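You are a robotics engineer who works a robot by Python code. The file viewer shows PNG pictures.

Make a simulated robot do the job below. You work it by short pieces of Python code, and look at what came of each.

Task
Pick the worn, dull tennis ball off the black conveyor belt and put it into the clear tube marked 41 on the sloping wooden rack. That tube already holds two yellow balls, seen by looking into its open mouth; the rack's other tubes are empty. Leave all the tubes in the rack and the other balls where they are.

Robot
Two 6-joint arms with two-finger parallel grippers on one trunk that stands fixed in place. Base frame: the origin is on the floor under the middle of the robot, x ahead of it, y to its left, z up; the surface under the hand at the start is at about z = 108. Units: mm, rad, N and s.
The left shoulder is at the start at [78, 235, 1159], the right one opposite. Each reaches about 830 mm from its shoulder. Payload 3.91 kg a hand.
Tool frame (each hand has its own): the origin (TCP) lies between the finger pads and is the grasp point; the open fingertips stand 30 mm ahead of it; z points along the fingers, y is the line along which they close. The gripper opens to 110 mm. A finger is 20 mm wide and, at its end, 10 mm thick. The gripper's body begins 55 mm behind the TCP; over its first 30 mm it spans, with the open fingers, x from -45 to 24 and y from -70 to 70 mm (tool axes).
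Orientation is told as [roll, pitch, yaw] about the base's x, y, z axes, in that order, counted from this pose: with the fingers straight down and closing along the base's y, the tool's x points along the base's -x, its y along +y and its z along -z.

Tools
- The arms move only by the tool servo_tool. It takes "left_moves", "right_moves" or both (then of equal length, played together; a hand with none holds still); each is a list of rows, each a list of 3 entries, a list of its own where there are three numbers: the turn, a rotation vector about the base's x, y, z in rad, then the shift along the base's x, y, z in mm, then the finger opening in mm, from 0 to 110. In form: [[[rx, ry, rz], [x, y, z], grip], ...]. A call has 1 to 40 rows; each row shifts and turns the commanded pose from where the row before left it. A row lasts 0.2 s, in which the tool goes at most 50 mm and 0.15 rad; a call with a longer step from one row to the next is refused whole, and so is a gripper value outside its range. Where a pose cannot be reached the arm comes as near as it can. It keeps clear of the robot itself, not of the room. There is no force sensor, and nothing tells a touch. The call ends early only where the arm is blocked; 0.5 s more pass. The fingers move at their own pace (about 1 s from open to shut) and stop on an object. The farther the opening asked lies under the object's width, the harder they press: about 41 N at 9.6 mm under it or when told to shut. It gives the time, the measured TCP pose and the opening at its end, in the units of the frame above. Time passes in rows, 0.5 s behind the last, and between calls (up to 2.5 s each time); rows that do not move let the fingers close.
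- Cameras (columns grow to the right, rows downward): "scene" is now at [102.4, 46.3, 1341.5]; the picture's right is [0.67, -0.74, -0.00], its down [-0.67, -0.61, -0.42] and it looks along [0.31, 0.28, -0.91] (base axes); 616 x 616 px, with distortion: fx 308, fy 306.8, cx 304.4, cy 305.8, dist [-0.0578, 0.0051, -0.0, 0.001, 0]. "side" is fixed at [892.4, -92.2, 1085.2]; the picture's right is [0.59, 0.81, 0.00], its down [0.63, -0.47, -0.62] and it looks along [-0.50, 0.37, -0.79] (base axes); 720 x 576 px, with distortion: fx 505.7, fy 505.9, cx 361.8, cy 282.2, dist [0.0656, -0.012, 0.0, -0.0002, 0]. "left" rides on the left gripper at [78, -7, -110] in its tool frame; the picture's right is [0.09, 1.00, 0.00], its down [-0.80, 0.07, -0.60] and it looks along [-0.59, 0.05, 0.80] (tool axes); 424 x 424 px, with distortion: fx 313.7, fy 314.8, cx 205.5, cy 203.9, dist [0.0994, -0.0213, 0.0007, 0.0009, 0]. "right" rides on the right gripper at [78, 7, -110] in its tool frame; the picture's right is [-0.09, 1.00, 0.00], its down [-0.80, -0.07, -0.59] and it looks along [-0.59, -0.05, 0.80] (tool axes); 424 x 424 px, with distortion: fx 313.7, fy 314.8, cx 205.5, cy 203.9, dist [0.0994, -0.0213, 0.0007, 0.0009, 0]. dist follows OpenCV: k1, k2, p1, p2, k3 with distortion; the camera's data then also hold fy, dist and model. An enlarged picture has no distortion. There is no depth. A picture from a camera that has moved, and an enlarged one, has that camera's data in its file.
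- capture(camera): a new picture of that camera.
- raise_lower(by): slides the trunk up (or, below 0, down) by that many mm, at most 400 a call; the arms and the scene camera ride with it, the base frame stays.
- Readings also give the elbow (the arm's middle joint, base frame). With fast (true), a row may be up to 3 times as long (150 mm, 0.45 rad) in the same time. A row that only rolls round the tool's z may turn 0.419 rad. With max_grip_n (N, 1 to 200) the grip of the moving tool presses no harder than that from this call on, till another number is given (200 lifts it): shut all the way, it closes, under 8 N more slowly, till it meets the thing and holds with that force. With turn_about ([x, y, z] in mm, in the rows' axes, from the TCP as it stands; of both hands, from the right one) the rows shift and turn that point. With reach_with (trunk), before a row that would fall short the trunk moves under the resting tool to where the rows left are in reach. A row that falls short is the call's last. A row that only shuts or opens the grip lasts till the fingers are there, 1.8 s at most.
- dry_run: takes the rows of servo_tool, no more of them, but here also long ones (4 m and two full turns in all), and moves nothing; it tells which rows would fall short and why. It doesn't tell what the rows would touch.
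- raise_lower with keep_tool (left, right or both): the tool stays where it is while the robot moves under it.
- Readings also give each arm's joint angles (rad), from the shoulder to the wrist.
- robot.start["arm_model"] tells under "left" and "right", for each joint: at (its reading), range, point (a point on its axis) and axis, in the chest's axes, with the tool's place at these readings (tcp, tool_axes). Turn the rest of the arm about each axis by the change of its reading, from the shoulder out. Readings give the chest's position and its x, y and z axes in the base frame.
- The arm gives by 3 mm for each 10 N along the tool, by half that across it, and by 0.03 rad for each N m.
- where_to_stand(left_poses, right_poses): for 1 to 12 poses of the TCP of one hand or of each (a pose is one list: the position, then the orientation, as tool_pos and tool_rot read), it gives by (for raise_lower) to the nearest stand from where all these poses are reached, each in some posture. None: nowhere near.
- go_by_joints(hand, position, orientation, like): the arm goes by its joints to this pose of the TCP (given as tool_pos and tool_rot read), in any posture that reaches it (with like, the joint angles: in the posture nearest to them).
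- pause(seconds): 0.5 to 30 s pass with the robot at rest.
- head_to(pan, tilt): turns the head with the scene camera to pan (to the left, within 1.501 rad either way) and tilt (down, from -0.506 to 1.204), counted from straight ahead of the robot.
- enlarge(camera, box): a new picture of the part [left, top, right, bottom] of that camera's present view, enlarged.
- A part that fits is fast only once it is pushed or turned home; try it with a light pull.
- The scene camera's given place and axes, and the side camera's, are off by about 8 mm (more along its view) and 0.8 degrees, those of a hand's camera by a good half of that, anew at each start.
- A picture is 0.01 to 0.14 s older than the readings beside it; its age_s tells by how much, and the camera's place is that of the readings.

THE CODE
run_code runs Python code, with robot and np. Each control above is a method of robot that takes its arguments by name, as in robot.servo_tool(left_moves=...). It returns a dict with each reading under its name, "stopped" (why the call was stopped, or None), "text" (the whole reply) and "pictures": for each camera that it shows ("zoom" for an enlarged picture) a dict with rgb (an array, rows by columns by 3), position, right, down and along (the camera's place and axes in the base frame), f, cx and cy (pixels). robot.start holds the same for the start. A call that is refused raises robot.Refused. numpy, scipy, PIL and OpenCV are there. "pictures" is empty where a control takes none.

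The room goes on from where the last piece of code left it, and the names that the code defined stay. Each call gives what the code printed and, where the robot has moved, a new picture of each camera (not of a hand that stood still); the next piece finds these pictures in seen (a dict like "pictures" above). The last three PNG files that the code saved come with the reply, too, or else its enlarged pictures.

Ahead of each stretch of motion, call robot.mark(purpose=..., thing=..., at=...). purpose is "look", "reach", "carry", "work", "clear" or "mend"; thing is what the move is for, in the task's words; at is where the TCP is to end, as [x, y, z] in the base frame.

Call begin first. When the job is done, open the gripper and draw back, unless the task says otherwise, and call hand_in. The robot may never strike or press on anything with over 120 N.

Request:
begin()

```text
The code runs in /workdir/runs/start0.
clock: 0.0
left_tool_pos: [339.7, 386.5, 699.0]
left_tool_rot: [-0.001, 0.001, 0.002]
left_finger_gap: 110.0
left_joint angles: [-0.147, 0.543, 0.0, 1.916, 0.546, -1.723, 0.141]
left_elbow: [48.2, 416.2, 860.7]
right_tool_pos: [552.4, -1.9, 660.1]
right_tool_rot: [-0.002, 0.002, 0.0]
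right_finger_gap: 110.0
right_joint angles: [0.644, -0.318, 0.0, 0.822, -0.211, -1.461, 0.361]
right_elbow: [284.7, -105.4, 896.0]
trunk travel left (down, up): [-654.0, 286.0]
chest position: [3.1, 2.6, 1162.6]
chest axes: [[1.0, -0.0002, -0.0032], [0.0002, 1.0, -0.0019], [0.0032, 0.0019, 1.0]]
head pan, tilt: [0.738, 1.134]
at 0 s; pictures: scene, right, left, side
```

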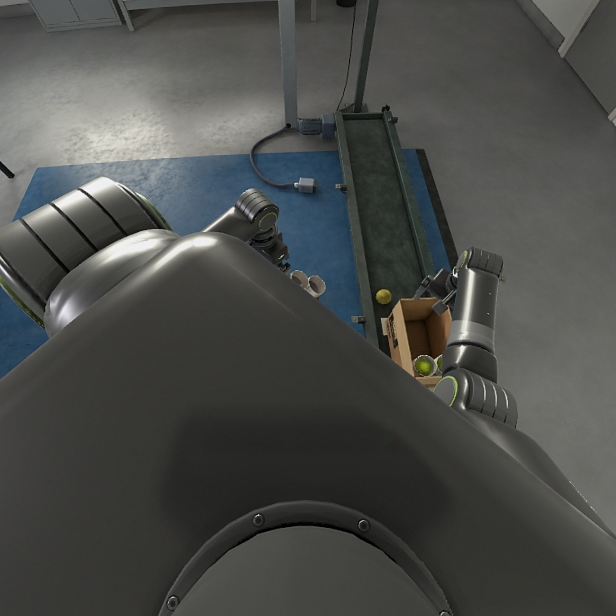

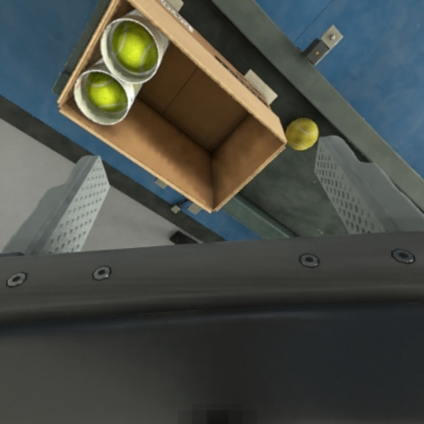

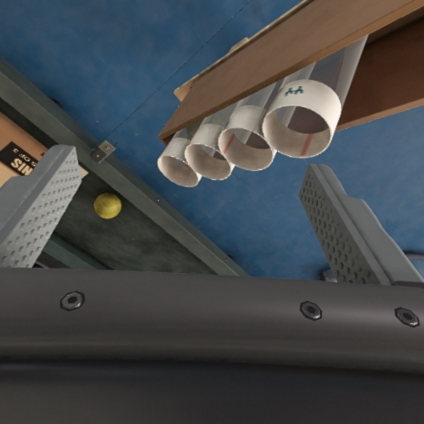

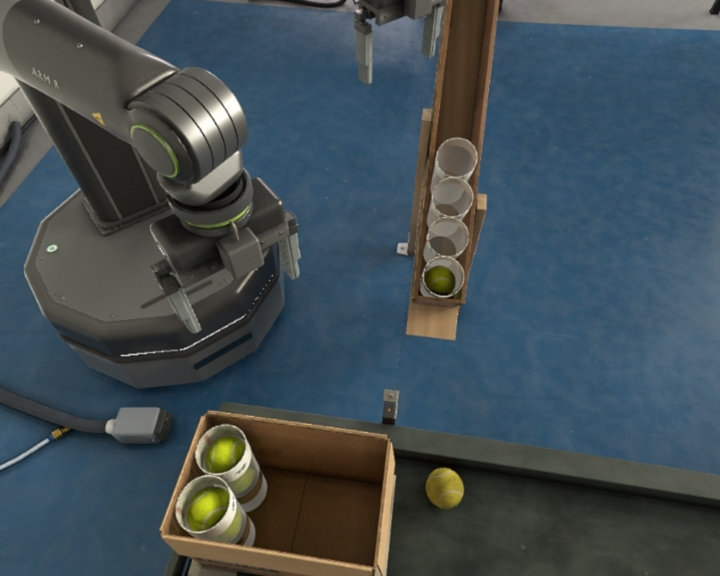

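```python
import numpy as np, cv2, json
from PIL import Image
s=robot.start
print(s.keys())
print(s['text'])
print(s['arm_model'])
for k,p in s['pictures'].items():
    print(k,{a:b for a,b in p.items() if a!='rgb'})
z1=robot.enlarge(camera='side',box=[380,110,540,350])
z2=robot.enlarge(camera='left',box=[140,50,370,230])
z3=robot.enlarge(camera='side',box=[380,430,500,550])
for z in (z1,z2,z3):
    print({a:b for a,b in z['pictures']['zoom'].items() if a!='rgb'}, z['pictures']['zoom']['rgb'].shape)
```

```text
dict_keys(['stopped', 'text', 'clock', 'left_tool_pos', 'left_tool_rot', 'left_finger_gap', 'left_joint angles', 'left_elbow', 'right_tool_pos', 'right_tool_rot', 'right_finger_gap', 'right_joint angles', 'right_elbow', 'trunk travel left (down, up)', 'chest position', 'chest axes', 'head pan, tilt', 'pictures', 'arm_model'])
clock: 0.0
left_tool_pos: [339.7, 386.5, 699.0]
left_tool_rot: [-0.001, 0.001, 0.002]
left_finger_gap: 110.0
left_joint angles: [-0.147, 0.543, 0.0, 1.916, 0.546, -1.723, 0.141]
left_elbow: [48.2, 416.2, 860.7]
right_tool_pos: [552.4, -1.9, 660.1]
right_tool_rot: [-0.002, 0.002, 0.0]
right_finger_gap: 110.0
right_joint angles: [0.644, -0.318, 0.0, 0.822, -0.211, -1.461, 0.361]
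right_elbow: [284.7, -105.4, 896.0]
trunk travel left (down, up): [-654.0, 286.0]
chest position: [3.1, 2.6, 1162.6]
chest axes: [[1.0, -0.0002, -0.0032], [0.0002, 1.0, -0.0019], [0.0032, 0.0019, 1.0]]
head pan, tilt: [0.738, 1.134]
{'left': {'at': [-0.14748, 0.54297, 0.0, 1.91637, 0.54559, -1.72194, 0.14172], 'range': [[-1.15192, 2.96706], [-0.40143, 2.56563], [0.0, 0.0], [0.03491, 2.51327], [-2.86234, 2.86234], [-2.00713, 2.00713], [-3.00197, 3.00197]], 'point': [[76.4, 162.8, -3.3], [73.8, 232.8, -3.0], [59.3, 286.9, -91.7], [45.3, 414.0, -301.7], [140.2, 411.0, -304.1], [333.0, 383.3, -273.5], [333.3, 383.5, -328.5]], 'axis': [[0.0008, -0.9684, -0.2492], [0.9896, 0.0366, -0.1392], [0.0, 0.0, 0.0], [-0.0408, -0.856, -0.5154], [-0.9778, 0.1402, -0.1554], [-0.1414, -0.9899, -0.0033], [-0.0054, -0.0025, 1.0]], 'slides': [False, False, False, False, False, False, False], 'tcp': [334.0, 383.8, -463.5], 'tool_axes': [[-1.0, 0.0003, -0.0054], [0.0002, 1.0, 0.0025], [0.0054, 0.0025, -1.0]]}, 'right': {'at': [0.64455, -0.31817, 0.0, 0.82222, -0.21084, -1.45997, 0.36059], 'range': [[-1.15192, 2.96706], [-0.40143, 2.56563], [0.0, 0.0], [0.03491, 2.51327], [-2.86234, 2.86234], [-2.00713, 2.00713], [-3.00197, 3.00197]], 'point': [[76.4, -167.2, -3.9], [86.8, -236.3, -0.6], [140.2, -198.9, -82.9], [280.8, -108.7, -263.2], [363.8, -73.0, -292.4], [547.3, -3.9, -313.0], [547.6, -3.7, -368.0]], 'axis': [[-0.0008, -0.9694, 0.2456], [-0.7975, -0.1476, -0.585], [0.0, 0.0, 0.0], [0.324, -0.9227, -0.2089], [0.9307, 0.3505, -0.1048], [0.3523, -0.9359, -0.0009], [0.0051, 0.0029, -1.0]], 'slides': [False, False, False, False, False, False, False], 'tcp': [548.3, -3.3, -503.0], 'tool_axes': [[-1.0, 0.0006, -0.0051], [0.0006, 1.0, 0.0029], [0.0051, 0.0029, -1.0]]}}
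scene {'position': array([ 102.4,   46.3, 1341.5]), 'right': array([ 6.730e-01, -7.397e-01, -7.000e-04]), 'down': array([-0.6717, -0.6107, -0.4193]), 'along': array([ 0.3097,  0.2827, -0.9078]), 'f': 308.0, 'cx': 304.4, 'cy': 305.8, 'fy': 306.8, 'dist': array([-0.0578,  0.0051, -0.    ,  0.001 ,  0.    ]), 'model': 'radial', 'age_s': 0.027}
right {'position': array([476.7,   6.5, 770.2]), 'right': array([ 0.0891,  0.996 , -0.0025]), 'down': array([ 0.8006, -0.0702,  0.595 ]), 'along': array([ 0.5925, -0.055 , -0.8037]), 'f': 313.7, 'cx': 205.5, 'cy': 203.9, 'fy': 314.8, 'dist': array([ 0.0994, -0.0213,  0.0007,  0.0009,  0.    ]), 'model': 'radial', 'age_s': 0.022}
left {'position': array([260.9, 379.1, 808.2]), 'right': array([-8.700e-02,  9.962e-01,  5.000e-04]), 'down': array([0.8011, 0.0697, 0.5945]), 'along': array([ 0.5922,  0.0522, -0.8041]), 'f': 313.7, 'cx': 205.5, 'cy': 203.9, 'fy': 314.8, 'dist': array([ 0.0994, -0.0213,  0.0007,  0.0009,  0.    ]), 'model': 'radial', 'age_s': 0.039}
side {'position': array([ 892.4,  -92.2, 1085.2]), 'right': array([0.5924, 0.8056, 0.    ]), 'down': array([ 0.6339, -0.4661, -0.6172]), 'along': array([-0.4972,  0.3656, -0.7868]), 'f': 505.7, 'cx': 361.8, 'cy': 282.2, 'fy': 505.9, 'dist': array([ 0.0656, -0.012 ,  0.    , -0.0002,  0.    ]), 'model': 'radial', 'age_s': 0.063}
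{'position': array([ 892.4,  -92.2, 1085.2]), 'right': array([0.5924, 0.8056, 0.    ]), 'down': array([ 0.6339, -0.4661, -0.6172]), 'along': array([-0.4972,  0.3656, -0.7868]), 'f': 1226.7, 'cx': 123.7, 'cy': 414.3, 'age_s': 0.063} (579, 720, 3)
{'position': array([260.9, 379.1, 808.2]), 'right': array([-8.700e-02,  9.962e-01,  5.000e-04]), 'down': array([0.8011, 0.0697, 0.5945]), 'along': array([ 0.5922,  0.0522, -0.8041]), 'f': 590.0, 'cx': 122.6, 'cy': 328.5, 'age_s': 0.039} (424, 424, 3)
{'position': array([ 892.4,  -92.2, 1085.2]), 'right': array([0.5924, 0.8056, 0.    ]), 'down': array([ 0.6339, -0.4661, -0.6172]), 'along': array([-0.4972,  0.3656, -0.7868]), 'f': 2502.3, 'cx': -23.2, 'cy': -724.0, 'age_s': 0.063} (579, 720, 3)
at 0 s; pictures: 002_zoom.png, 003_zoom.png, 004_zoom.png
```

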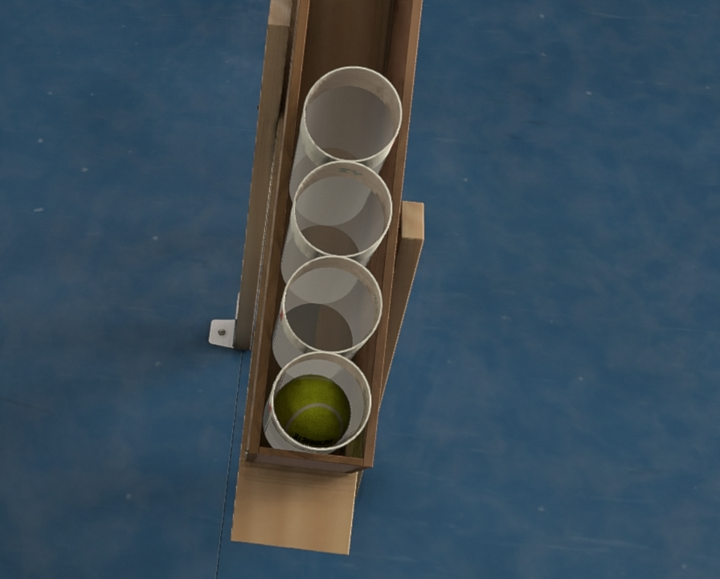

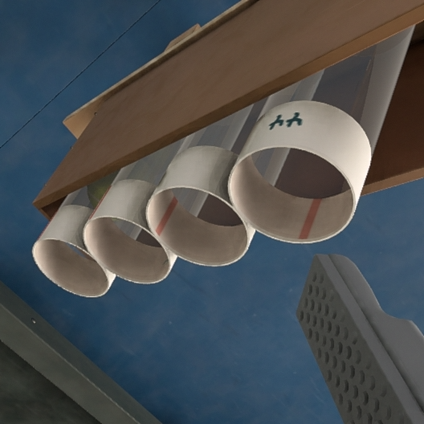

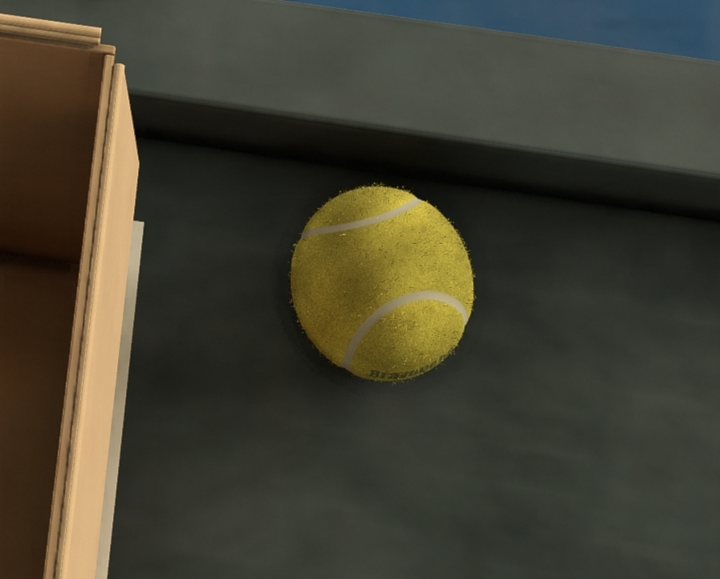

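```python
Z={}
def enl(name,cam,box,save=True):
    z=robot.enlarge(camera=cam,box=box)['pictures']['zoom']
    Z[name]=z
    return z
enl('side_ball','side',[380,430,500,550])
enl('side_t','side',[400,230,490,320])
enl('left_t','left',[140,110,240,210])
enl('scene_t','scene',[270,250,350,330])
```

```text
at 0 s; pictures: 006_zoom.png, 007_zoom.png, 008_zoom.png
```

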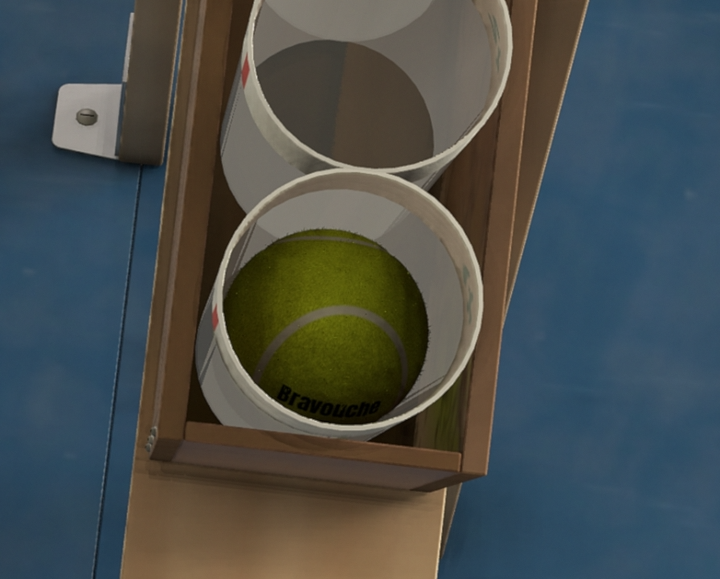

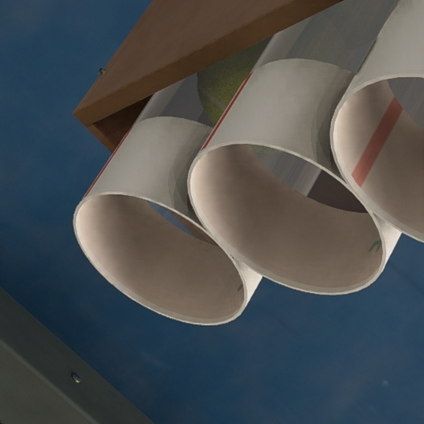

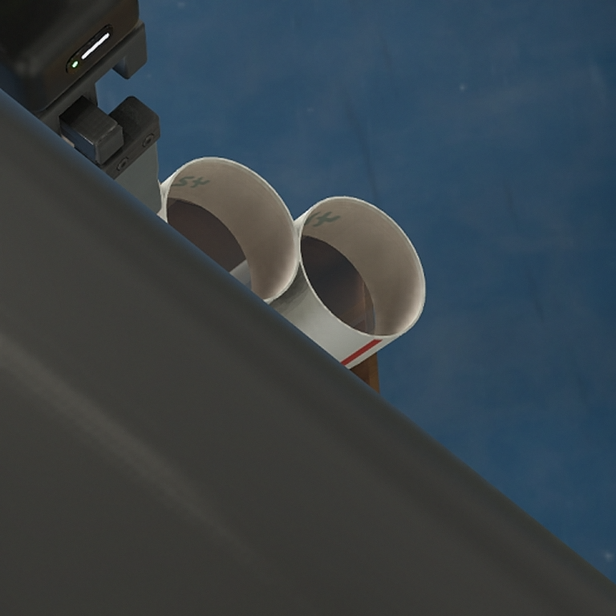

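```python
enl('scene_t2','scene',[303,270,333,300])
enl('side_t2','side',[415,250,471,306])
enl('left_t2','left',[152,135,212,195])
for k,z in Z.items(): print(k,z['f'],z['cx'],z['cy'],z['rgb'].shape)
```

```text
side_ball 2502.3 -23.2 -724.0 (579, 720, 3)
side_t 3254.9 -173.8 335.6 (579, 720, 3)
left_t 1334.8 277.4 396.4 (424, 424, 3)
scene_t 2358.8 265.1 429.9 (616, 616, 3)
scene_t2 4280.2 118.6 598.6 (616, 616, 3)
side_t2 5231.4 -478.0 332.9 (579, 720, 3)
left_t2 2219.8 377.8 485.1 (424, 424, 3)
at 0 s; pictures: 009_zoom.png, 010_zoom.png, 011_zoom.png
```

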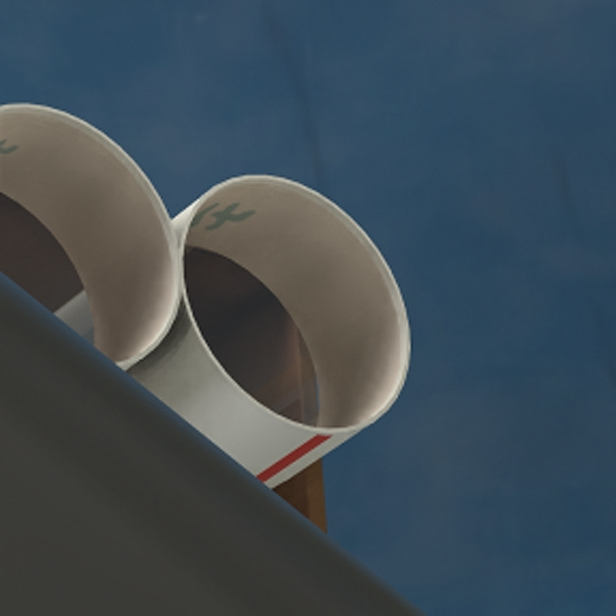

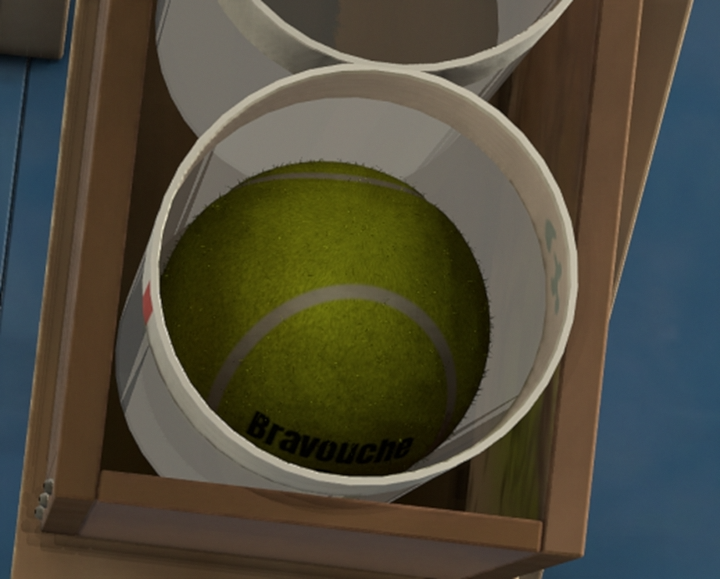

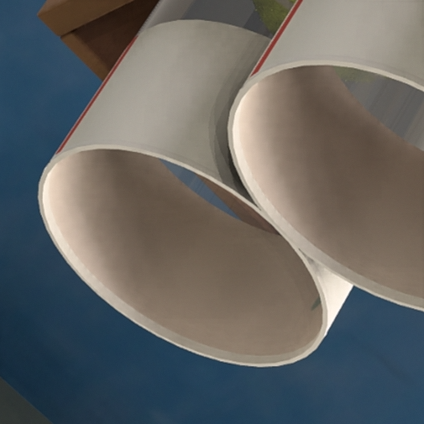

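```python
enl('scene_ball','scene',[360,272,408,320])
enl('left_ball','left',[75,172,141,238])
enl('right_ball','right',[268,100,336,168])
for k,z in Z.items(): print(k,z['f'],z['cx'],z['cy'],z['rgb'].shape)
```

```text
side_ball 2502.3 -23.2 -724.0 (579, 720, 3)
side_t 3254.9 -173.8 335.6 (579, 720, 3)
left_t 1334.8 277.4 396.4 (424, 424, 3)
scene_t 2358.8 265.1 429.9 (616, 616, 3)
scene_t2 4280.2 118.6 598.6 (616, 616, 3)
side_t2 5231.4 -478.0 332.9 (579, 720, 3)
left_t2 2219.8 377.8 485.1 (424, 424, 3)
scene_ball 3905.8 -706.3 433.8 (616, 616, 3)
left_ball 2031.7 835.9 205.2 (424, 424, 3)
right_ball 1985.3 -388.7 646.3 (424, 424, 3)
at 0 s; pictures: 012_zoom.png, 013_zoom.png, 014_zoom.png
```

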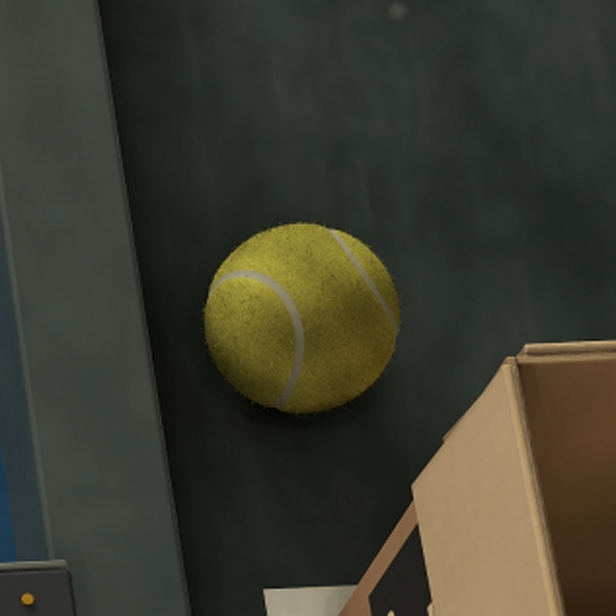

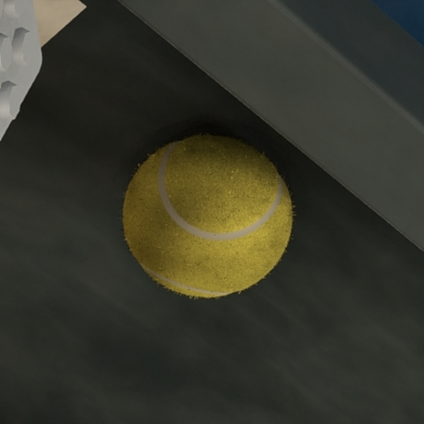

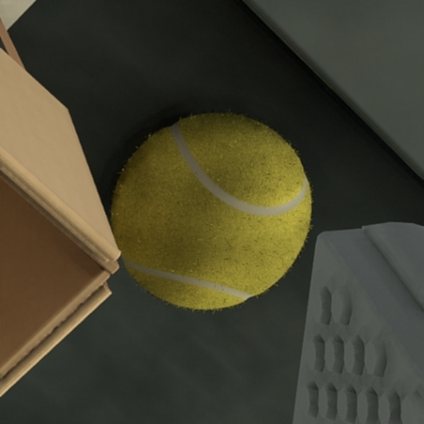

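```python
from scipy.optimize import least_squares
from scipy.spatial.transform import Rotation as Rot
def ray(p,u,v):
    if 'dist' in p:
        K=np.array([[p['f'],0,p['cx']],[0,p['fy'],p['cy']],[0,0,1]])
        xy=cv2.undistortPoints(np.array([[[u,v]]],float),K,np.array(p['dist'],float))[0,0]
    else:
        xy=((u-p['cx'])/p['f'],(v-p['cy'])/p['f'])
    d=xy[0]*p['right']+xy[1]*p['down']+p['along']
    return d/np.linalg.norm(d)
def proj(p,X):
    X=np.atleast_2d(X)-p['position']
    c=np.stack([X@p['right'],X@p['down'],X@p['along']],1)
    if 'dist' in p:
        K=np.array([[p['f'],0,p['cx']],[0,p['fy'],p['cy']],[0,0,1]])
        return cv2.projectPoints(c,np.zeros(3),np.zeros(3),K,np.array(p['dist'],float))[0][:,0]
    return np.stack([p['cx']+p['f']*c[:,0]/c[:,2],p['cy']+p['f']*c[:,1]/c[:,2]],1)
def tri(L):
    A=np.zeros((3,3));b=np.zeros(3)
    for o,d in L:
        M=np.eye(3)-np.outer(d,d);A+=M;b+=M@o
    X=np.linalg.solve(A,b)
    return X,[np.linalg.norm(np.cross(X-o,d)) for o,d in L]
def ballcone(p,seed=None,lo=(18,110,45),hi=(45,255,255)):
    hsv=cv2.cvtColor(p['rgb'],cv2.COLOR_RGB2HSV)
    m=cv2.inRange(hsv,lo,hi)
    m=cv2.morphologyEx(m,cv2.MORPH_CLOSE,np.ones((15,15),np.uint8))
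    m=cv2.morphologyEx(m,cv2.MORPH_OPEN,np.ones((7,7),np.uint8))
    cs,_=cv2.findContours(m,cv2.RETR_EXTERNAL,cv2.CHAIN_APPROX_NONE)
    if seed is None: c=max(cs,key=cv2.contourArea)
    else: c=max(cs,key=lambda c:cv2.pointPolygonTest(c,seed,True))
    c=c[:,0].astype(float)
    R=np.array([ray(p,*q) for q in c[::3]])
    d0=R.mean(0);d0/=np.linalg.norm(d0)
    def f(x):
        d=x[:3]/np.linalg.norm(x[:3]);return np.r_[(np.arccos(np.clip(R@d,-1,1))-x[3])*p['f'],np.linalg.norm(x[:3])-1]
    r=least_squares(f,np.r_[d0,np.arccos(R@d0).mean()],loss='soft_l1')
    d=r.x[:3]/np.linalg.norm(r.x[:3])
    return d,r.x[3],np.median(abs(r.fun))
BC={}
for k,sd in [('side_ball',(380,280)),('scene_ball',(300,320)),('left_ball',(210,215)),('right_ball',(210,210))]:
    d,a,e=ballcone(Z[k],sd);BC[k]=(d,a);print(k,proj(Z[k],Z[k]['position']+d*500),a,e,Z[k]['position']+d*33/np.sin(a))
X,e=tri([(Z[k]['position'],BC[k][0]) for k in BC]);print(X,e)
for k in BC: print(k,np.linalg.norm(X-Z[k]['position'])*np.sin(BC[k][1]))
rim={'left_t2':[(42,195),(55,160),(100,146),(160,157),(220,187),(280,236),(315,285),(325,322),(310,352),(265,363),(200,351),(130,316),(75,262),(48,222)],
'scene_t2':[(250,178),(300,186),(350,218),(390,272),(407,335),(397,390),(365,424),(325,431),(270,413),(220,365),(188,305),(182,250),(200,205),(222,185)],
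'side_t2':[(365,67),(450,85),(517,133),(561,205),(573,275),(560,345),(516,413),(450,460),(370,480),(290,468),(222,430),(170,360),(149,275),(165,205),(209,138),(282,84)]}
def basis(n):
    n=n/np.linalg.norm(n);a=np.cross(n,[0,1,0.]);a/=np.linalg.norm(a);return n,a,np.cross(n,a)
def circ(c,n,r,N=360):
    n,a,b=basis(n);t=np.linspace(0,2*np.pi,N,endpoint=False)
    return c+r*(np.cos(t)[:,None]*a+np.sin(t)[:,None]*b)
def refine(p,pts,w=7,N=60):
    el=cv2.fitEllipse(np.array(pts,np.float32))
    g=cv2.GaussianBlur(p['rgb'].astype(np.float32).mean(2),(0,0),1.2)
    return el
def rimres(p,pts,c,n,r):
    P=proj(p,circ(c,n,r,720));out=[]
    for q in pts:
        i=np.argmin(((P-q)**2).sum(1));t=P[(i+1)%720]-P[i-1];t/=np.linalg.norm(t)
        out.append(t[0]*(q[1]-P[i][1])-t[1]*(q[0]-P[i][0]))
    return np.array(out)
c0,e=tri([(Z[k]['position'],ray(Z[k],*np.mean(rim[k],0))) for k in rim]);print(c0,e)
for k in rim:
    for n0 in ([0.3,-0.3,1],[-.3,.3,1],[0,0,1]):
        r=least_squares(lambda x:rimres(Z[k],rim[k],x[:3],np.r_[x[3:5],1],37),np.r_[c0,n0[:2]],x_scale=[1,1,1,.01,.01])
        print(k,r.x.round(3),np.std(r.fun).round(2))
```

```text
side_ball [[381.35031967 281.78393753]] 0.03333474999489194 0.42434701247324635 [759.13322753 188.12431419 144.96703736]
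scene_ball [[301.31748693 316.44914034]] 0.023388325243984768 0.4262328019232612 [790.06902941 196.80506894 118.53976728]
left_ball [[208.10611086 217.14903379]] 0.03804376991513148 0.592698432947005 [777.99618665 167.47705773 144.41452335]
right_ball [[187.89916469 226.9333398 ]] 0.052997770160637406 19.63933909290643 [740.09073597 152.53527891 224.87688996]
[763.09978044 178.55464241 168.10188948] [np.float64(2.6252960998810737), np.float64(12.154026481083132), np.float64(4.846843849229759), np.float64(11.661833435182873)]
side_ball 32.1598413184561
scene_ball 31.64384917684014
left_ball 31.87082555129247
right_ball 36.47640632754875
[520.49107306 362.95865268 379.12615836] [np.float64(6.418327251447021), np.float64(7.501195940905461), np.float64(2.362171639373474)]
left_t2 [ 5.28821e+02  3.56866e+02  3.61815e+02  4.80000e-01 -4.82000e-01] 0.85
left_t2 [ 5.28824e+02  3.56866e+02  3.61811e+02  4.80000e-01 -4.82000e-01] 0.85
left_t2 [ 5.28824e+02  3.56866e+02  3.61811e+02  4.80000e-01 -4.82000e-01] 0.85
scene_t2 [ 5.40304e+02  3.81577e+02  3.39546e+02  4.58000e-01 -4.84000e-01] 0.62
scene_t2 [ 5.39208e+02  3.81904e+02  3.39192e+02 -2.30900e+00 -2.10000e-02] 0.62
scene_t2 [ 5.40304e+02  3.81577e+02  3.39546e+02  4.58000e-01 -4.84000e-01] 0.62
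side_t2 [ 5.12663e+02  3.71438e+02  3.62294e+02  2.89000e-01 -5.49000e-01] 0.98
side_t2 [ 5.12670e+02  3.71429e+02  3.62309e+02  2.89000e-01 -5.49000e-01] 0.98
side_t2 [ 5.12672e+02  3.71427e+02  3.62312e+02  2.89000e-01 -5.49000e-01] 0.98
at 0 s; pictures: none, as the robot has not moved
```

```python
enl('side_box','side',[330,375,450,495])
enl('right_box','right',[235,10,365,160])
enl('left_box','left',[20,110,150,240])
```

```text
at 0 s; pictures: 015_zoom.png, 016_zoom.png, 017_zoom.png
```

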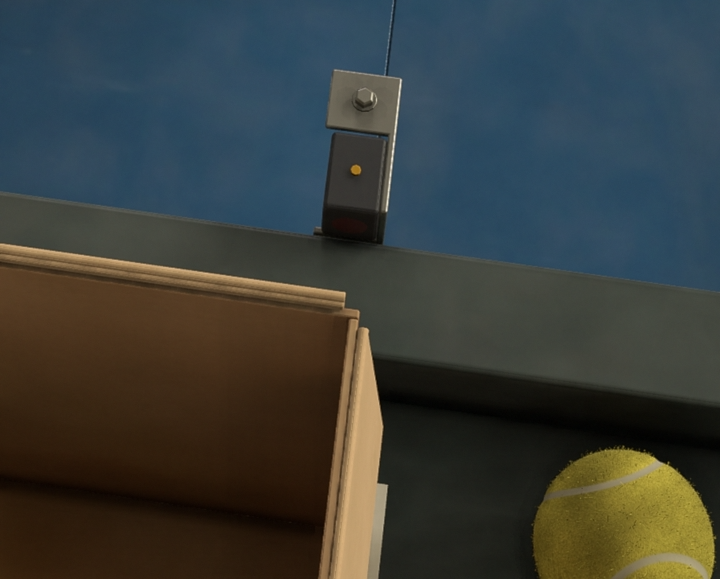

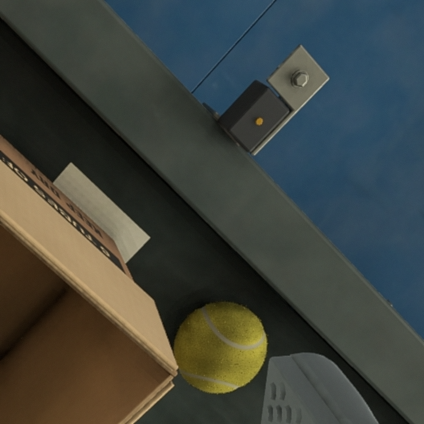

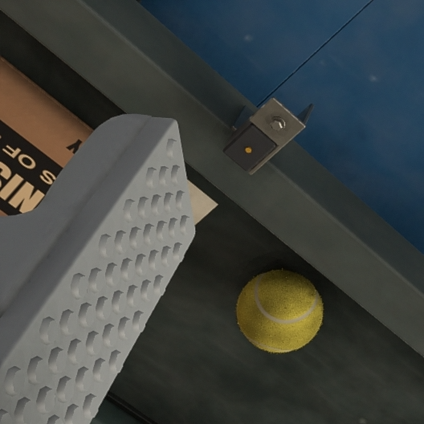

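```python
enl('scene_box','scene',[340,280,460,400])
enl('side_rack','side',[330,0,560,200])
enl('side_box2','side',[150,380,410,576])
```

```text
at 0 s; pictures: 018_zoom.png, 019_zoom.png, 020_zoom.png
```

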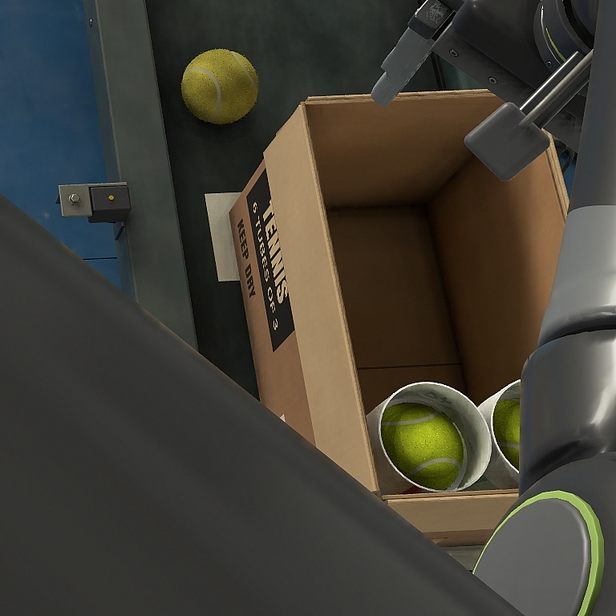

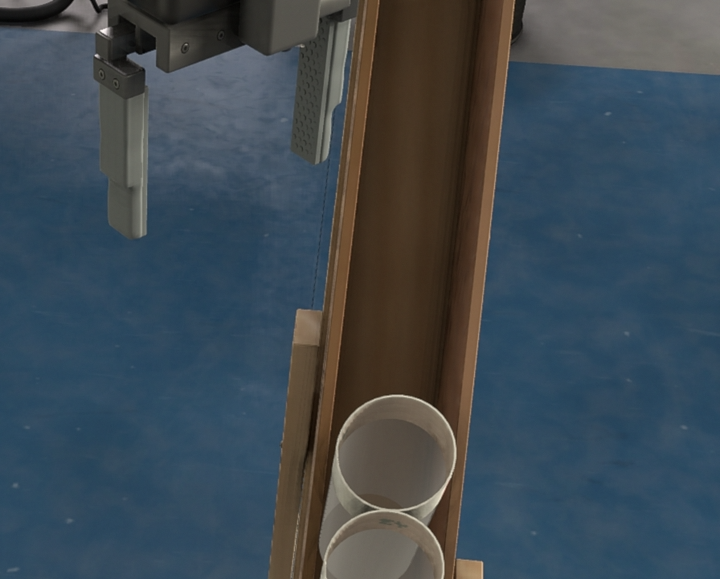

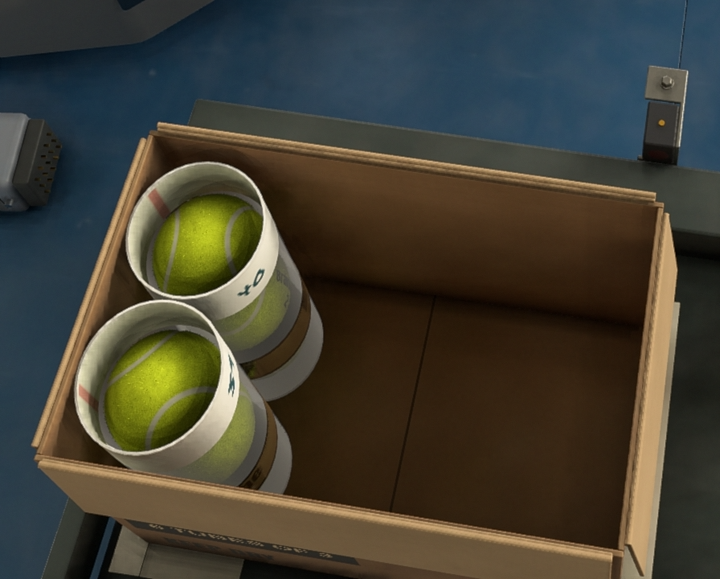

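```python
d,a,e=ballcone(Z['right_ball'],(210,210),lo=(24,130,45));BC['right_ball']=(d,a);print(proj(Z['right_ball'],Z['right_ball']['position']+d*500),a,e)
ties={'led':{'side_box':(355.5,170),'right_box':(259,121),'left_box':(248,149.5),'scene_box':(111,197.5)},
'bolt':{'side_box':(365,96),'right_box':(301.5,79),'left_box':(279,125),'scene_box':(73.5,199)},
'tape':{'side_box':(388,485),'right_box':(150,238),'left_box':(218,204),'scene_box':(205,193)},
'boxc':{'side_box':(357,313),'right_box':(176,373),'scene_box':(302,102)},
'ball':{k:tuple(proj(Z[k],Z[k]['position']+BC[k][0]*500)[0]) for k in BC}}
P0=robot.start['pictures']
camof=lambda k:k.split('_')[0]
cams=['side','scene','left','right']
def corr(p,x):
    R=Rot.from_rotvec(x[3:]).as_matrix();q=dict(p)
    q['position']=p['position']+x[:3]
    for a in('right','down','along'):q[a]=R@p[a]
    return q
sig={'side':(5,.008),'scene':(5,.008),'left':(2.8,.0055),'right':(2.8,.0055)}
names=list(ties)
X0=[tri([(Z[k]['position'],ray(Z[k],*uv)) for k,uv in ties[n].items()])[0] for n in names]
def unpack(x):
    C={c:x[6*i:6*i+6] for i,c in enumerate(cams)}
    T={n:x[24+3*i:27+3*i] for i,n in enumerate(names)}
    return C,T,x[24+3*len(names):]
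def res(x):
    C,T,y=unpack(x);r=[]
    for c in cams:r+=list(C[c][:3]/sig[c][0])+list(C[c][3:]/sig[c][1])
    for n in names:
        for k,uv in ties[n].items():
            r+=list((proj(corr(Z[k],C[camof(k)]),T[n])[0]-uv)/(3 if n=='boxc' else 1.0))
    for k in rim:r+=list(rimres(corr(Z[k],C[camof(k)]),rim[k],y[:3],np.r_[y[3:5],1],y[5])/1.5)
    for k in BC:
        p=corr(Z[k],C[camof(k)]);r.append((np.linalg.norm(T['ball']-p['position'])*np.sin(BC[k][1])-y[6])/.25)
    return np.array(r)
x0=np.r_[np.zeros(24),np.ravel(X0),c0,.45,-.48,37,32.5]
sol=least_squares(res,x0,x_scale='jac')
C,T,y=unpack(sol.x)
np.set_printoptions(suppress=True,precision=3,linewidth=150)
print(C,T,y,sol.cost,sep='\n');print(sol.fun.round(1))
cov=np.linalg.inv(sol.jac.T@sol.jac);print(np.sqrt(np.diag(cov))[24:])
```

```text
[[210.63017194 212.29684707]] 0.04501545325912659 0.43383944412444225
{'side': array([ 3.172,  1.8  , -5.135, -0.006, -0.004, -0.003]), 'scene': array([-2.299, -1.573,  1.947, -0.009, -0.   , -0.   ]), 'left': array([ 2.622,  0.453, -3.587,  0.009,  0.001,  0.004]), 'right': array([-2.896, -0.524,  4.587,  0.001,  0.001, -0.   ])}
{'led': array([610.244, 181.866, 184.465]), 'bolt': array([589.118, 203.607, 185.448]), 'tape': array([695.981, 133.032, 119.617]), 'boxc': array([695.043, 107.676, 335.508]), 'ball': array([769.407, 180.64 , 152.605])}
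[526.95  362.812 364.701   0.473  -0.487  36.209  32.212]
28.00798591004372
[ 0.6  0.4 -1.  -0.7 -0.6 -0.4 -0.5 -0.3  0.4 -1.1 -0.  -0.   0.9  0.2 -1.3  1.7  0.2  0.7 -1.  -0.2  1.6  0.3  0.1 -0.  -0.3 -0.  -0.1 -0.1  0.7
  0.4  0.4  0.   0.3  0.3  0.3 -0.8 -0.5 -0.6  0.8 -0.9 -0.2  0.1 -0.2 -0.2  0.3  0.7 -0.4  0.1  0.1 -0.1 -0.1  0.4 -0.3  0.4  0.1 -0.3  0.2  0.1
  0.2 -0.5 -0.   0.5  0.2  0.5  0.1  0.  -0.6 -0.7 -0.2  1.2  0.8 -1.1 -0.5  0.7 -1.1  0.4 -0.9 -0.3  0.8  1.2  0.4 -0.5 -0.2 -0.3  0.3 -0.4  0.7
  0.8 -0.4 -0.  -0.   0.7  0.7  0.7  0.6  0.2 -1.2 -1.5 -0.7 -0.2  1.1  0.9  2.2 -0.6 -2.8 -1.   1.1 -0.4  0.3 -0.9]
[3.022 2.862 5.501 2.971 2.873 5.496 3.43  3.043 6.206 3.054 2.694 4.637 3.65  3.062 5.939 2.612 2.745 4.07  0.008 0.008 0.22  0.253]
at 0 s; pictures: none, as the robot has not moved
```

```python
cz=lambda k:corr(Z[k],C[camof(k)])
cp=lambda c:corr(P0[c],C[c])
def onz(p,uv,z):
    d=ray(p,*uv);return p['position']+d*(z-p['position'][2])/d[2]
def T2(*L):
    X,e=tri([(p['position'],ray(p,*uv)) for p,uv in L]);return X.round(1),np.round(e,1)
print('box corners',[onz(cz('side_box2'),uv,335).round() for uv in [(665,205),(152,132),(35,455),(620,555)]])
print('box corner far',T2((cp('side'),(385,575)),(cp('right'),(213,211))))
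# rail edges
for nm,uvs in {'outer':[(0,192),(720,289)],'inner':[(375,355),(720,402)],'foot':[(385,403),(720,447)]}.items():
    print(nm,[[onz(cz('side_box'),uv,z).round() for uv in uvs] for z in (120,140,160)])
for nm,uvs in {'outer':[(92,0),(135,300)],'inner':[(146,0),(198,350)]}.items():
    print('scene',nm,[[onz(cz('scene_box'),uv,z).round() for uv in uvs] for z in (120,140,160)])
for nm,uvs in {'outer':[(103,0),(424,343)],'inner':[(0,17),(392,424)]}.items():
    print('right',nm,[[onz(cz('right_box'),uv,z).round() for uv in uvs] for z in (120,140,160)])
for a,b in [((443,277),(178,170)),((447,238),(208,161)),((452,197),(247,148)),((456,158),(297,131))]:
    print('tube',T2((cp('side'),a),(cp('left'),b)))
print('rack corner',T2((cz('side_t'),(150,458)),(cz('left_t'),(74,112))))
print('rack screw',T2((cz('side_t'),(150,438)),(cz('left_t'),(102,72))))
print('base board',[onz(cp('side'),uv,20).round() for uv in [(407,334),(456,339)]])
print('left tips in side',proj(cz('side_rack'),np.array([339.7,386.5,699])+np.array([[10,-55,-30],[10,-65,-30],[-10,-65,-30],[10,55,-30],[-10,55,-30],[10,65,-30]])))
```

```text
box corners [array([696., 109., 335.]), array([494., -94., 335.]), array([ 611., -213.,  335.]), array([814., -11., 335.])]
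box corner far (array([824.8,  -7.7, 322.8]), array([4.6, 4.6]))
outer [[array([511.,  79., 120.]), array([715., 287., 120.])], [array([519.,  76., 140.]), array([719., 279., 140.])], [array([527.,  72., 160.]), array([723., 271., 160.])]]
inner [[array([654., 160., 120.]), array([748., 256., 120.])], [array([659., 155., 140.]), array([751., 248., 140.])], [array([664., 150., 160.]), array([754., 241., 160.])]]
foot [[array([671., 151., 120.]), array([761., 244., 120.])], [array([676., 146., 140.]), array([763., 237., 140.])], [array([681., 141., 160.]), array([766., 230., 160.])]]
scene outer [[array([780., 321., 120.]), array([579., 119., 120.])], [array([769., 317., 140.]), array([571., 117., 140.])], [array([758., 312., 160.]), array([564., 116., 160.])]]
scene inner [[array([813., 285., 120.]), array([580.,  54., 120.])], [array([801., 281., 140.]), array([572.,  54., 140.])], [array([790., 277., 160.]), array([564.,  54., 160.])]]
right outer [[array([547.,  98., 120.]), array([794., 344., 120.])], [array([545.,  95., 140.]), array([785., 333., 140.])], [array([543.,  92., 160.]), array([775., 323., 160.])]]
right inner [[array([551.,  35., 120.]), array([863., 333., 120.])], [array([548.,  34., 140.]), array([851., 323., 140.])], [array([546.,  33., 160.]), array([839., 313., 160.])]]
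tube (array([525.8, 363.5, 361.1]), array([0.6, 0.6]))
tube (array([483.2, 406.8, 400. ]), array([0.7, 0.7]))
tube (array([438.3, 451.8, 441.5]), array([0.3, 0.3]))
tube (array([394.9, 494. , 481.6]), array([0.4, 0.4]))
rack corner (array([500.7, 321.4, 293.4]), array([1.5, 1.5]))
rack screw (array([488.3, 332.1, 280.7]), array([0.7, 0.7]))
base board [array([431., 389.,  20.]), array([512., 476.,  20.])]
left tips in side [[147.098 229.623]
 [131.077 236.239]
 [107.264 218.635]
 [313.584 160.876]
 [288.815 145.165]
 [327.886 154.97 ]]
at 0 s; pictures: none, as the robot has not moved
```

```python
AM=robot.start['arm_model']
CH0=np.array(robot.start['chest position']);CA=np.array(robot.start['chest axes']).T
R0=np.diag([-1.,1,-1])
def rpy2R(r):return Rot.from_euler('xyz',r).as_matrix()@R0
def R2rpy(R):return Rot.from_matrix(R@R0.T).as_euler('xyz')
def fk(h,q,dz=0,ch=None):
    m=AM[h];R=np.eye(3);t=np.zeros(3);pts=[];axs=[]
    for i in range(7):
        p=np.array(m['point'][i]);a=np.array(m['axis'][i])
        pts.append(R@p+t);axs.append(R@a)
        if i==2:continue
        Ri=Rot.from_rotvec(a/np.linalg.norm(a)*(q[i]-m['at'][i])).as_matrix()
        t=R@(p-Ri@p)+t;R=R@Ri
    tcp=R@np.array(m['tcp'])+t;Rt=R@np.array(m['tool_axes']).T
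    o=CH0+[0,0,dz] if ch is None else np.array(ch)
    return CA@tcp+o,CA@Rt,np.array(pts)@CA.T+o,np.array(axs)@CA.T
IDX=[0,1,3,4,5,6]
def ik(h,p,R,dz,q0):
    rg=np.array(AM[h]['range'])[IDX]
    def full(x):
        q=np.zeros(7);q[IDX]=x;return q
    def f(x):
        P,Q,_,_=fk(h,full(x),dz);return np.r_[P-p,200*Rot.from_matrix(Q@R.T).as_rotvec()]
    r=least_squares(f,np.clip(np.array(q0)[IDX],rg[:,0]+1e-3,rg[:,1]-1e-3),bounds=(rg[:,0],rg[:,1]))
    return full(r.x),np.linalg.norm(r.fun)
qL=np.array(robot.start['left_joint angles']);qR=np.array(robot.start['right_joint angles'])
print(fk('left',qL)[0],fk('right',qR)[0])
from PIL import ImageDraw
for cam in ['side','scene']:
    p=cp(cam);im=Image.fromarray(p['rgb']).resize((p['rgb'].shape[1]*2,p['rgb'].shape[0]*2));dr=ImageDraw.Draw(im)
    for h,q in (('left',qL),('right',qR)):
        P,Q,pts,axs=fk(h,q)
        for X in list(pts[1:])+[P]:
            dep=(X-p['position'])@p['along']
            if dep<50:continue
            u,v=proj(p,X)[0]*2;r=50*p['f']/dep*2
            if abs(u)<3000 and abs(v)<3000:
                dr.ellipse([u-r,v-r,u+r,v+r],outline='red');dr.ellipse([u-3,v-3,u+3,v+3],fill='red')
    im.save(f'ov_{cam}.png')
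uh=np.array([1,1,0])/2**.5;vh=np.array([1,-1,0])/2**.5;zh=np.array([0,0,1.])
def uvz(X):X=np.array(X);return np.stack([X@uh,X@vh,X[...,2]],-1)
def toolR(tilt,az,roll=0):
    return Rot.from_euler('z',az).as_matrix()@Rot.from_euler('y',-tilt).as_matrix()@R0@Rot.from_euler('z',roll).as_matrix()
B=np.array([769.4,180.6,150.])
for dz in (-650,-600,-550):
  for tl in (35,45,55):
    for az in (-35,-25,-15):
        R=toolR(np.radians(tl),np.radians(az));p=B-14*R[:,2]
        q,e=ik('left',p,R,dz,qL);_,_,pts,_=fk('left',q,dz)
        print(dz,tl,az,round(e,1),q.round(2),'elbow',uvz(pts[3]).round(),'wrist',uvz(pts[5]).round())
```

```text
[335.678 385.444 697.333] [549.354  -2.045 657.519]
-650 35 -35 0.0 [ 0.92  0.19  0.    0.72  0.55 -1.11 -0.62] elbow [456.  86. 320.] wrist [651. 301. 317.]
-650 35 -25 0.0 [ 0.88  0.16  0.    0.82  0.41 -1.1  -0.38] elbow [444.  85. 306.] wrist [632. 306. 317.]
-650 35 -15 0.0 [ 0.86  0.12  0.    0.87  0.26 -1.1  -0.16] elbow [432.  89. 298.] wrist [613. 315. 317.]
-650 45 -35 0.0 [ 0.82  0.2   0.    0.84  0.68 -0.99 -0.68] elbow [449.  61. 292.] wrist [647. 274. 294.]
-650 45 -25 0.0 [ 0.77  0.16  0.    0.94  0.49 -0.96 -0.43] elbow [433.  61. 278.] wrist [622. 281. 294.]
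-650 45 -15 0.0 [ 0.75  0.12  0.    1.    0.28 -0.95 -0.18] elbow [418.  66. 269.] wrist [600. 291. 294.]
-650 55 -35 0.0 [ 0.74  0.21  0.    0.88  0.86 -0.85 -0.81] elbow [442.  42. 273.] wrist [643. 252. 267.]
-650 55 -25 0.0 [ 0.69  0.17  0.    1.    0.61 -0.79 -0.52] elbow [422.  42. 257.] wrist [615. 259. 267.]
-650 55 -15 0.0 [ 0.66  0.11  0.    1.06  0.33 -0.76 -0.22] elbow [404.  48. 248.] wrist [588. 272. 267.]
-600 35 -35 0.0 [ 0.95  0.17  0.    0.48  0.61 -0.93 -0.74] elbow [455.  96. 379.] wrist [651. 301. 317.]
-600 35 -25 0.0 [ 0.89  0.14  0.    0.62  0.44 -0.93 -0.46] elbow [441.  91. 359.] wrist [632. 306. 317.]
-600 35 -15 0.0 [ 0.86  0.11  0.    0.69  0.27 -0.93 -0.2 ] elbow [429.  93. 348.] wrist [613. 315. 317.]
-600 45 -35 0.0 [ 0.84  0.19  0.    0.63  0.76 -0.84 -0.83] elbow [447.  70. 347.] wrist [647. 274. 294.]
-600 45 -25 0.0 [ 0.78  0.15  0.    0.76  0.54 -0.81 -0.53] elbow [429.  66. 328.] wrist [622. 281. 294.]
-600 45 -15 0.0 [ 0.75  0.1   0.    0.83  0.3  -0.79 -0.23] elbow [414.  69. 318.] wrist [600. 291. 294.]
-600 55 -35 0.0 [ 0.77  0.2   0.    0.66  0.99 -0.72 -1.01] elbow [440.  52. 328.] wrist [643. 252. 267.]
-600 55 -25 0.0 [ 0.7   0.15  0.    0.81  0.71 -0.64 -0.67] elbow [420.  48. 309.] wrist [615. 259. 267.]
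-600 55 -15 0.0 [ 0.67  0.1   0.    0.88  0.38 -0.6  -0.31] elbow [401.  51. 298.] wrist [588. 272. 267.]
-550 35 -35 9.6 [ 1.04  0.15  0.    0.12  0.75 -0.68 -0.95] elbow [456. 117. 455.] wrist [642. 295. 320.]
-550 35 -25 1.7 [ 1.04  0.13  0.    0.12  0.61 -0.62 -0.68] elbow [450. 123. 454.] wrist [630. 305. 318.]
-550 35 -15 0.0 [ 0.95  0.1   0.    0.34  0.34 -0.67 -0.29] elbow [434. 112. 422.] wrist [613. 315. 317.]
-550 45 -35 2.7 [ 0.99  0.17  0.    0.12  1.07 -0.6  -1.23] elbow [457. 105. 441.] wrist [644. 273. 295.]
-550 45 -25 0.0 [ 0.85  0.13  0.    0.45  0.69 -0.6  -0.72] elbow [434.  84. 396.] wrist [622. 281. 294.]
-550 45 -15 0.0 [ 0.8   0.09  0.    0.56  0.38 -0.58 -0.33] elbow [417.  82. 380.] wrist [600. 291. 294.]
-550 55 -35 1.9 [ 0.94  0.18  0.    0.12  1.45 -0.57 -1.58] elbow [455.  93. 426.] wrist [641. 251. 268.]
-550 55 -25 0.0 [ 0.77  0.14  0.    0.5   0.99 -0.47 -1.  ] elbow [426.  67. 376.] wrist [615. 259. 267.]
-550 55 -15 0.0 [ 0.72  0.09  0.    0.62  0.54 -0.39 -0.49] elbow [406.  65. 359.] wrist [588. 272. 267.]
at 0 s; pictures: ov_side.png, ov_scene.png
```

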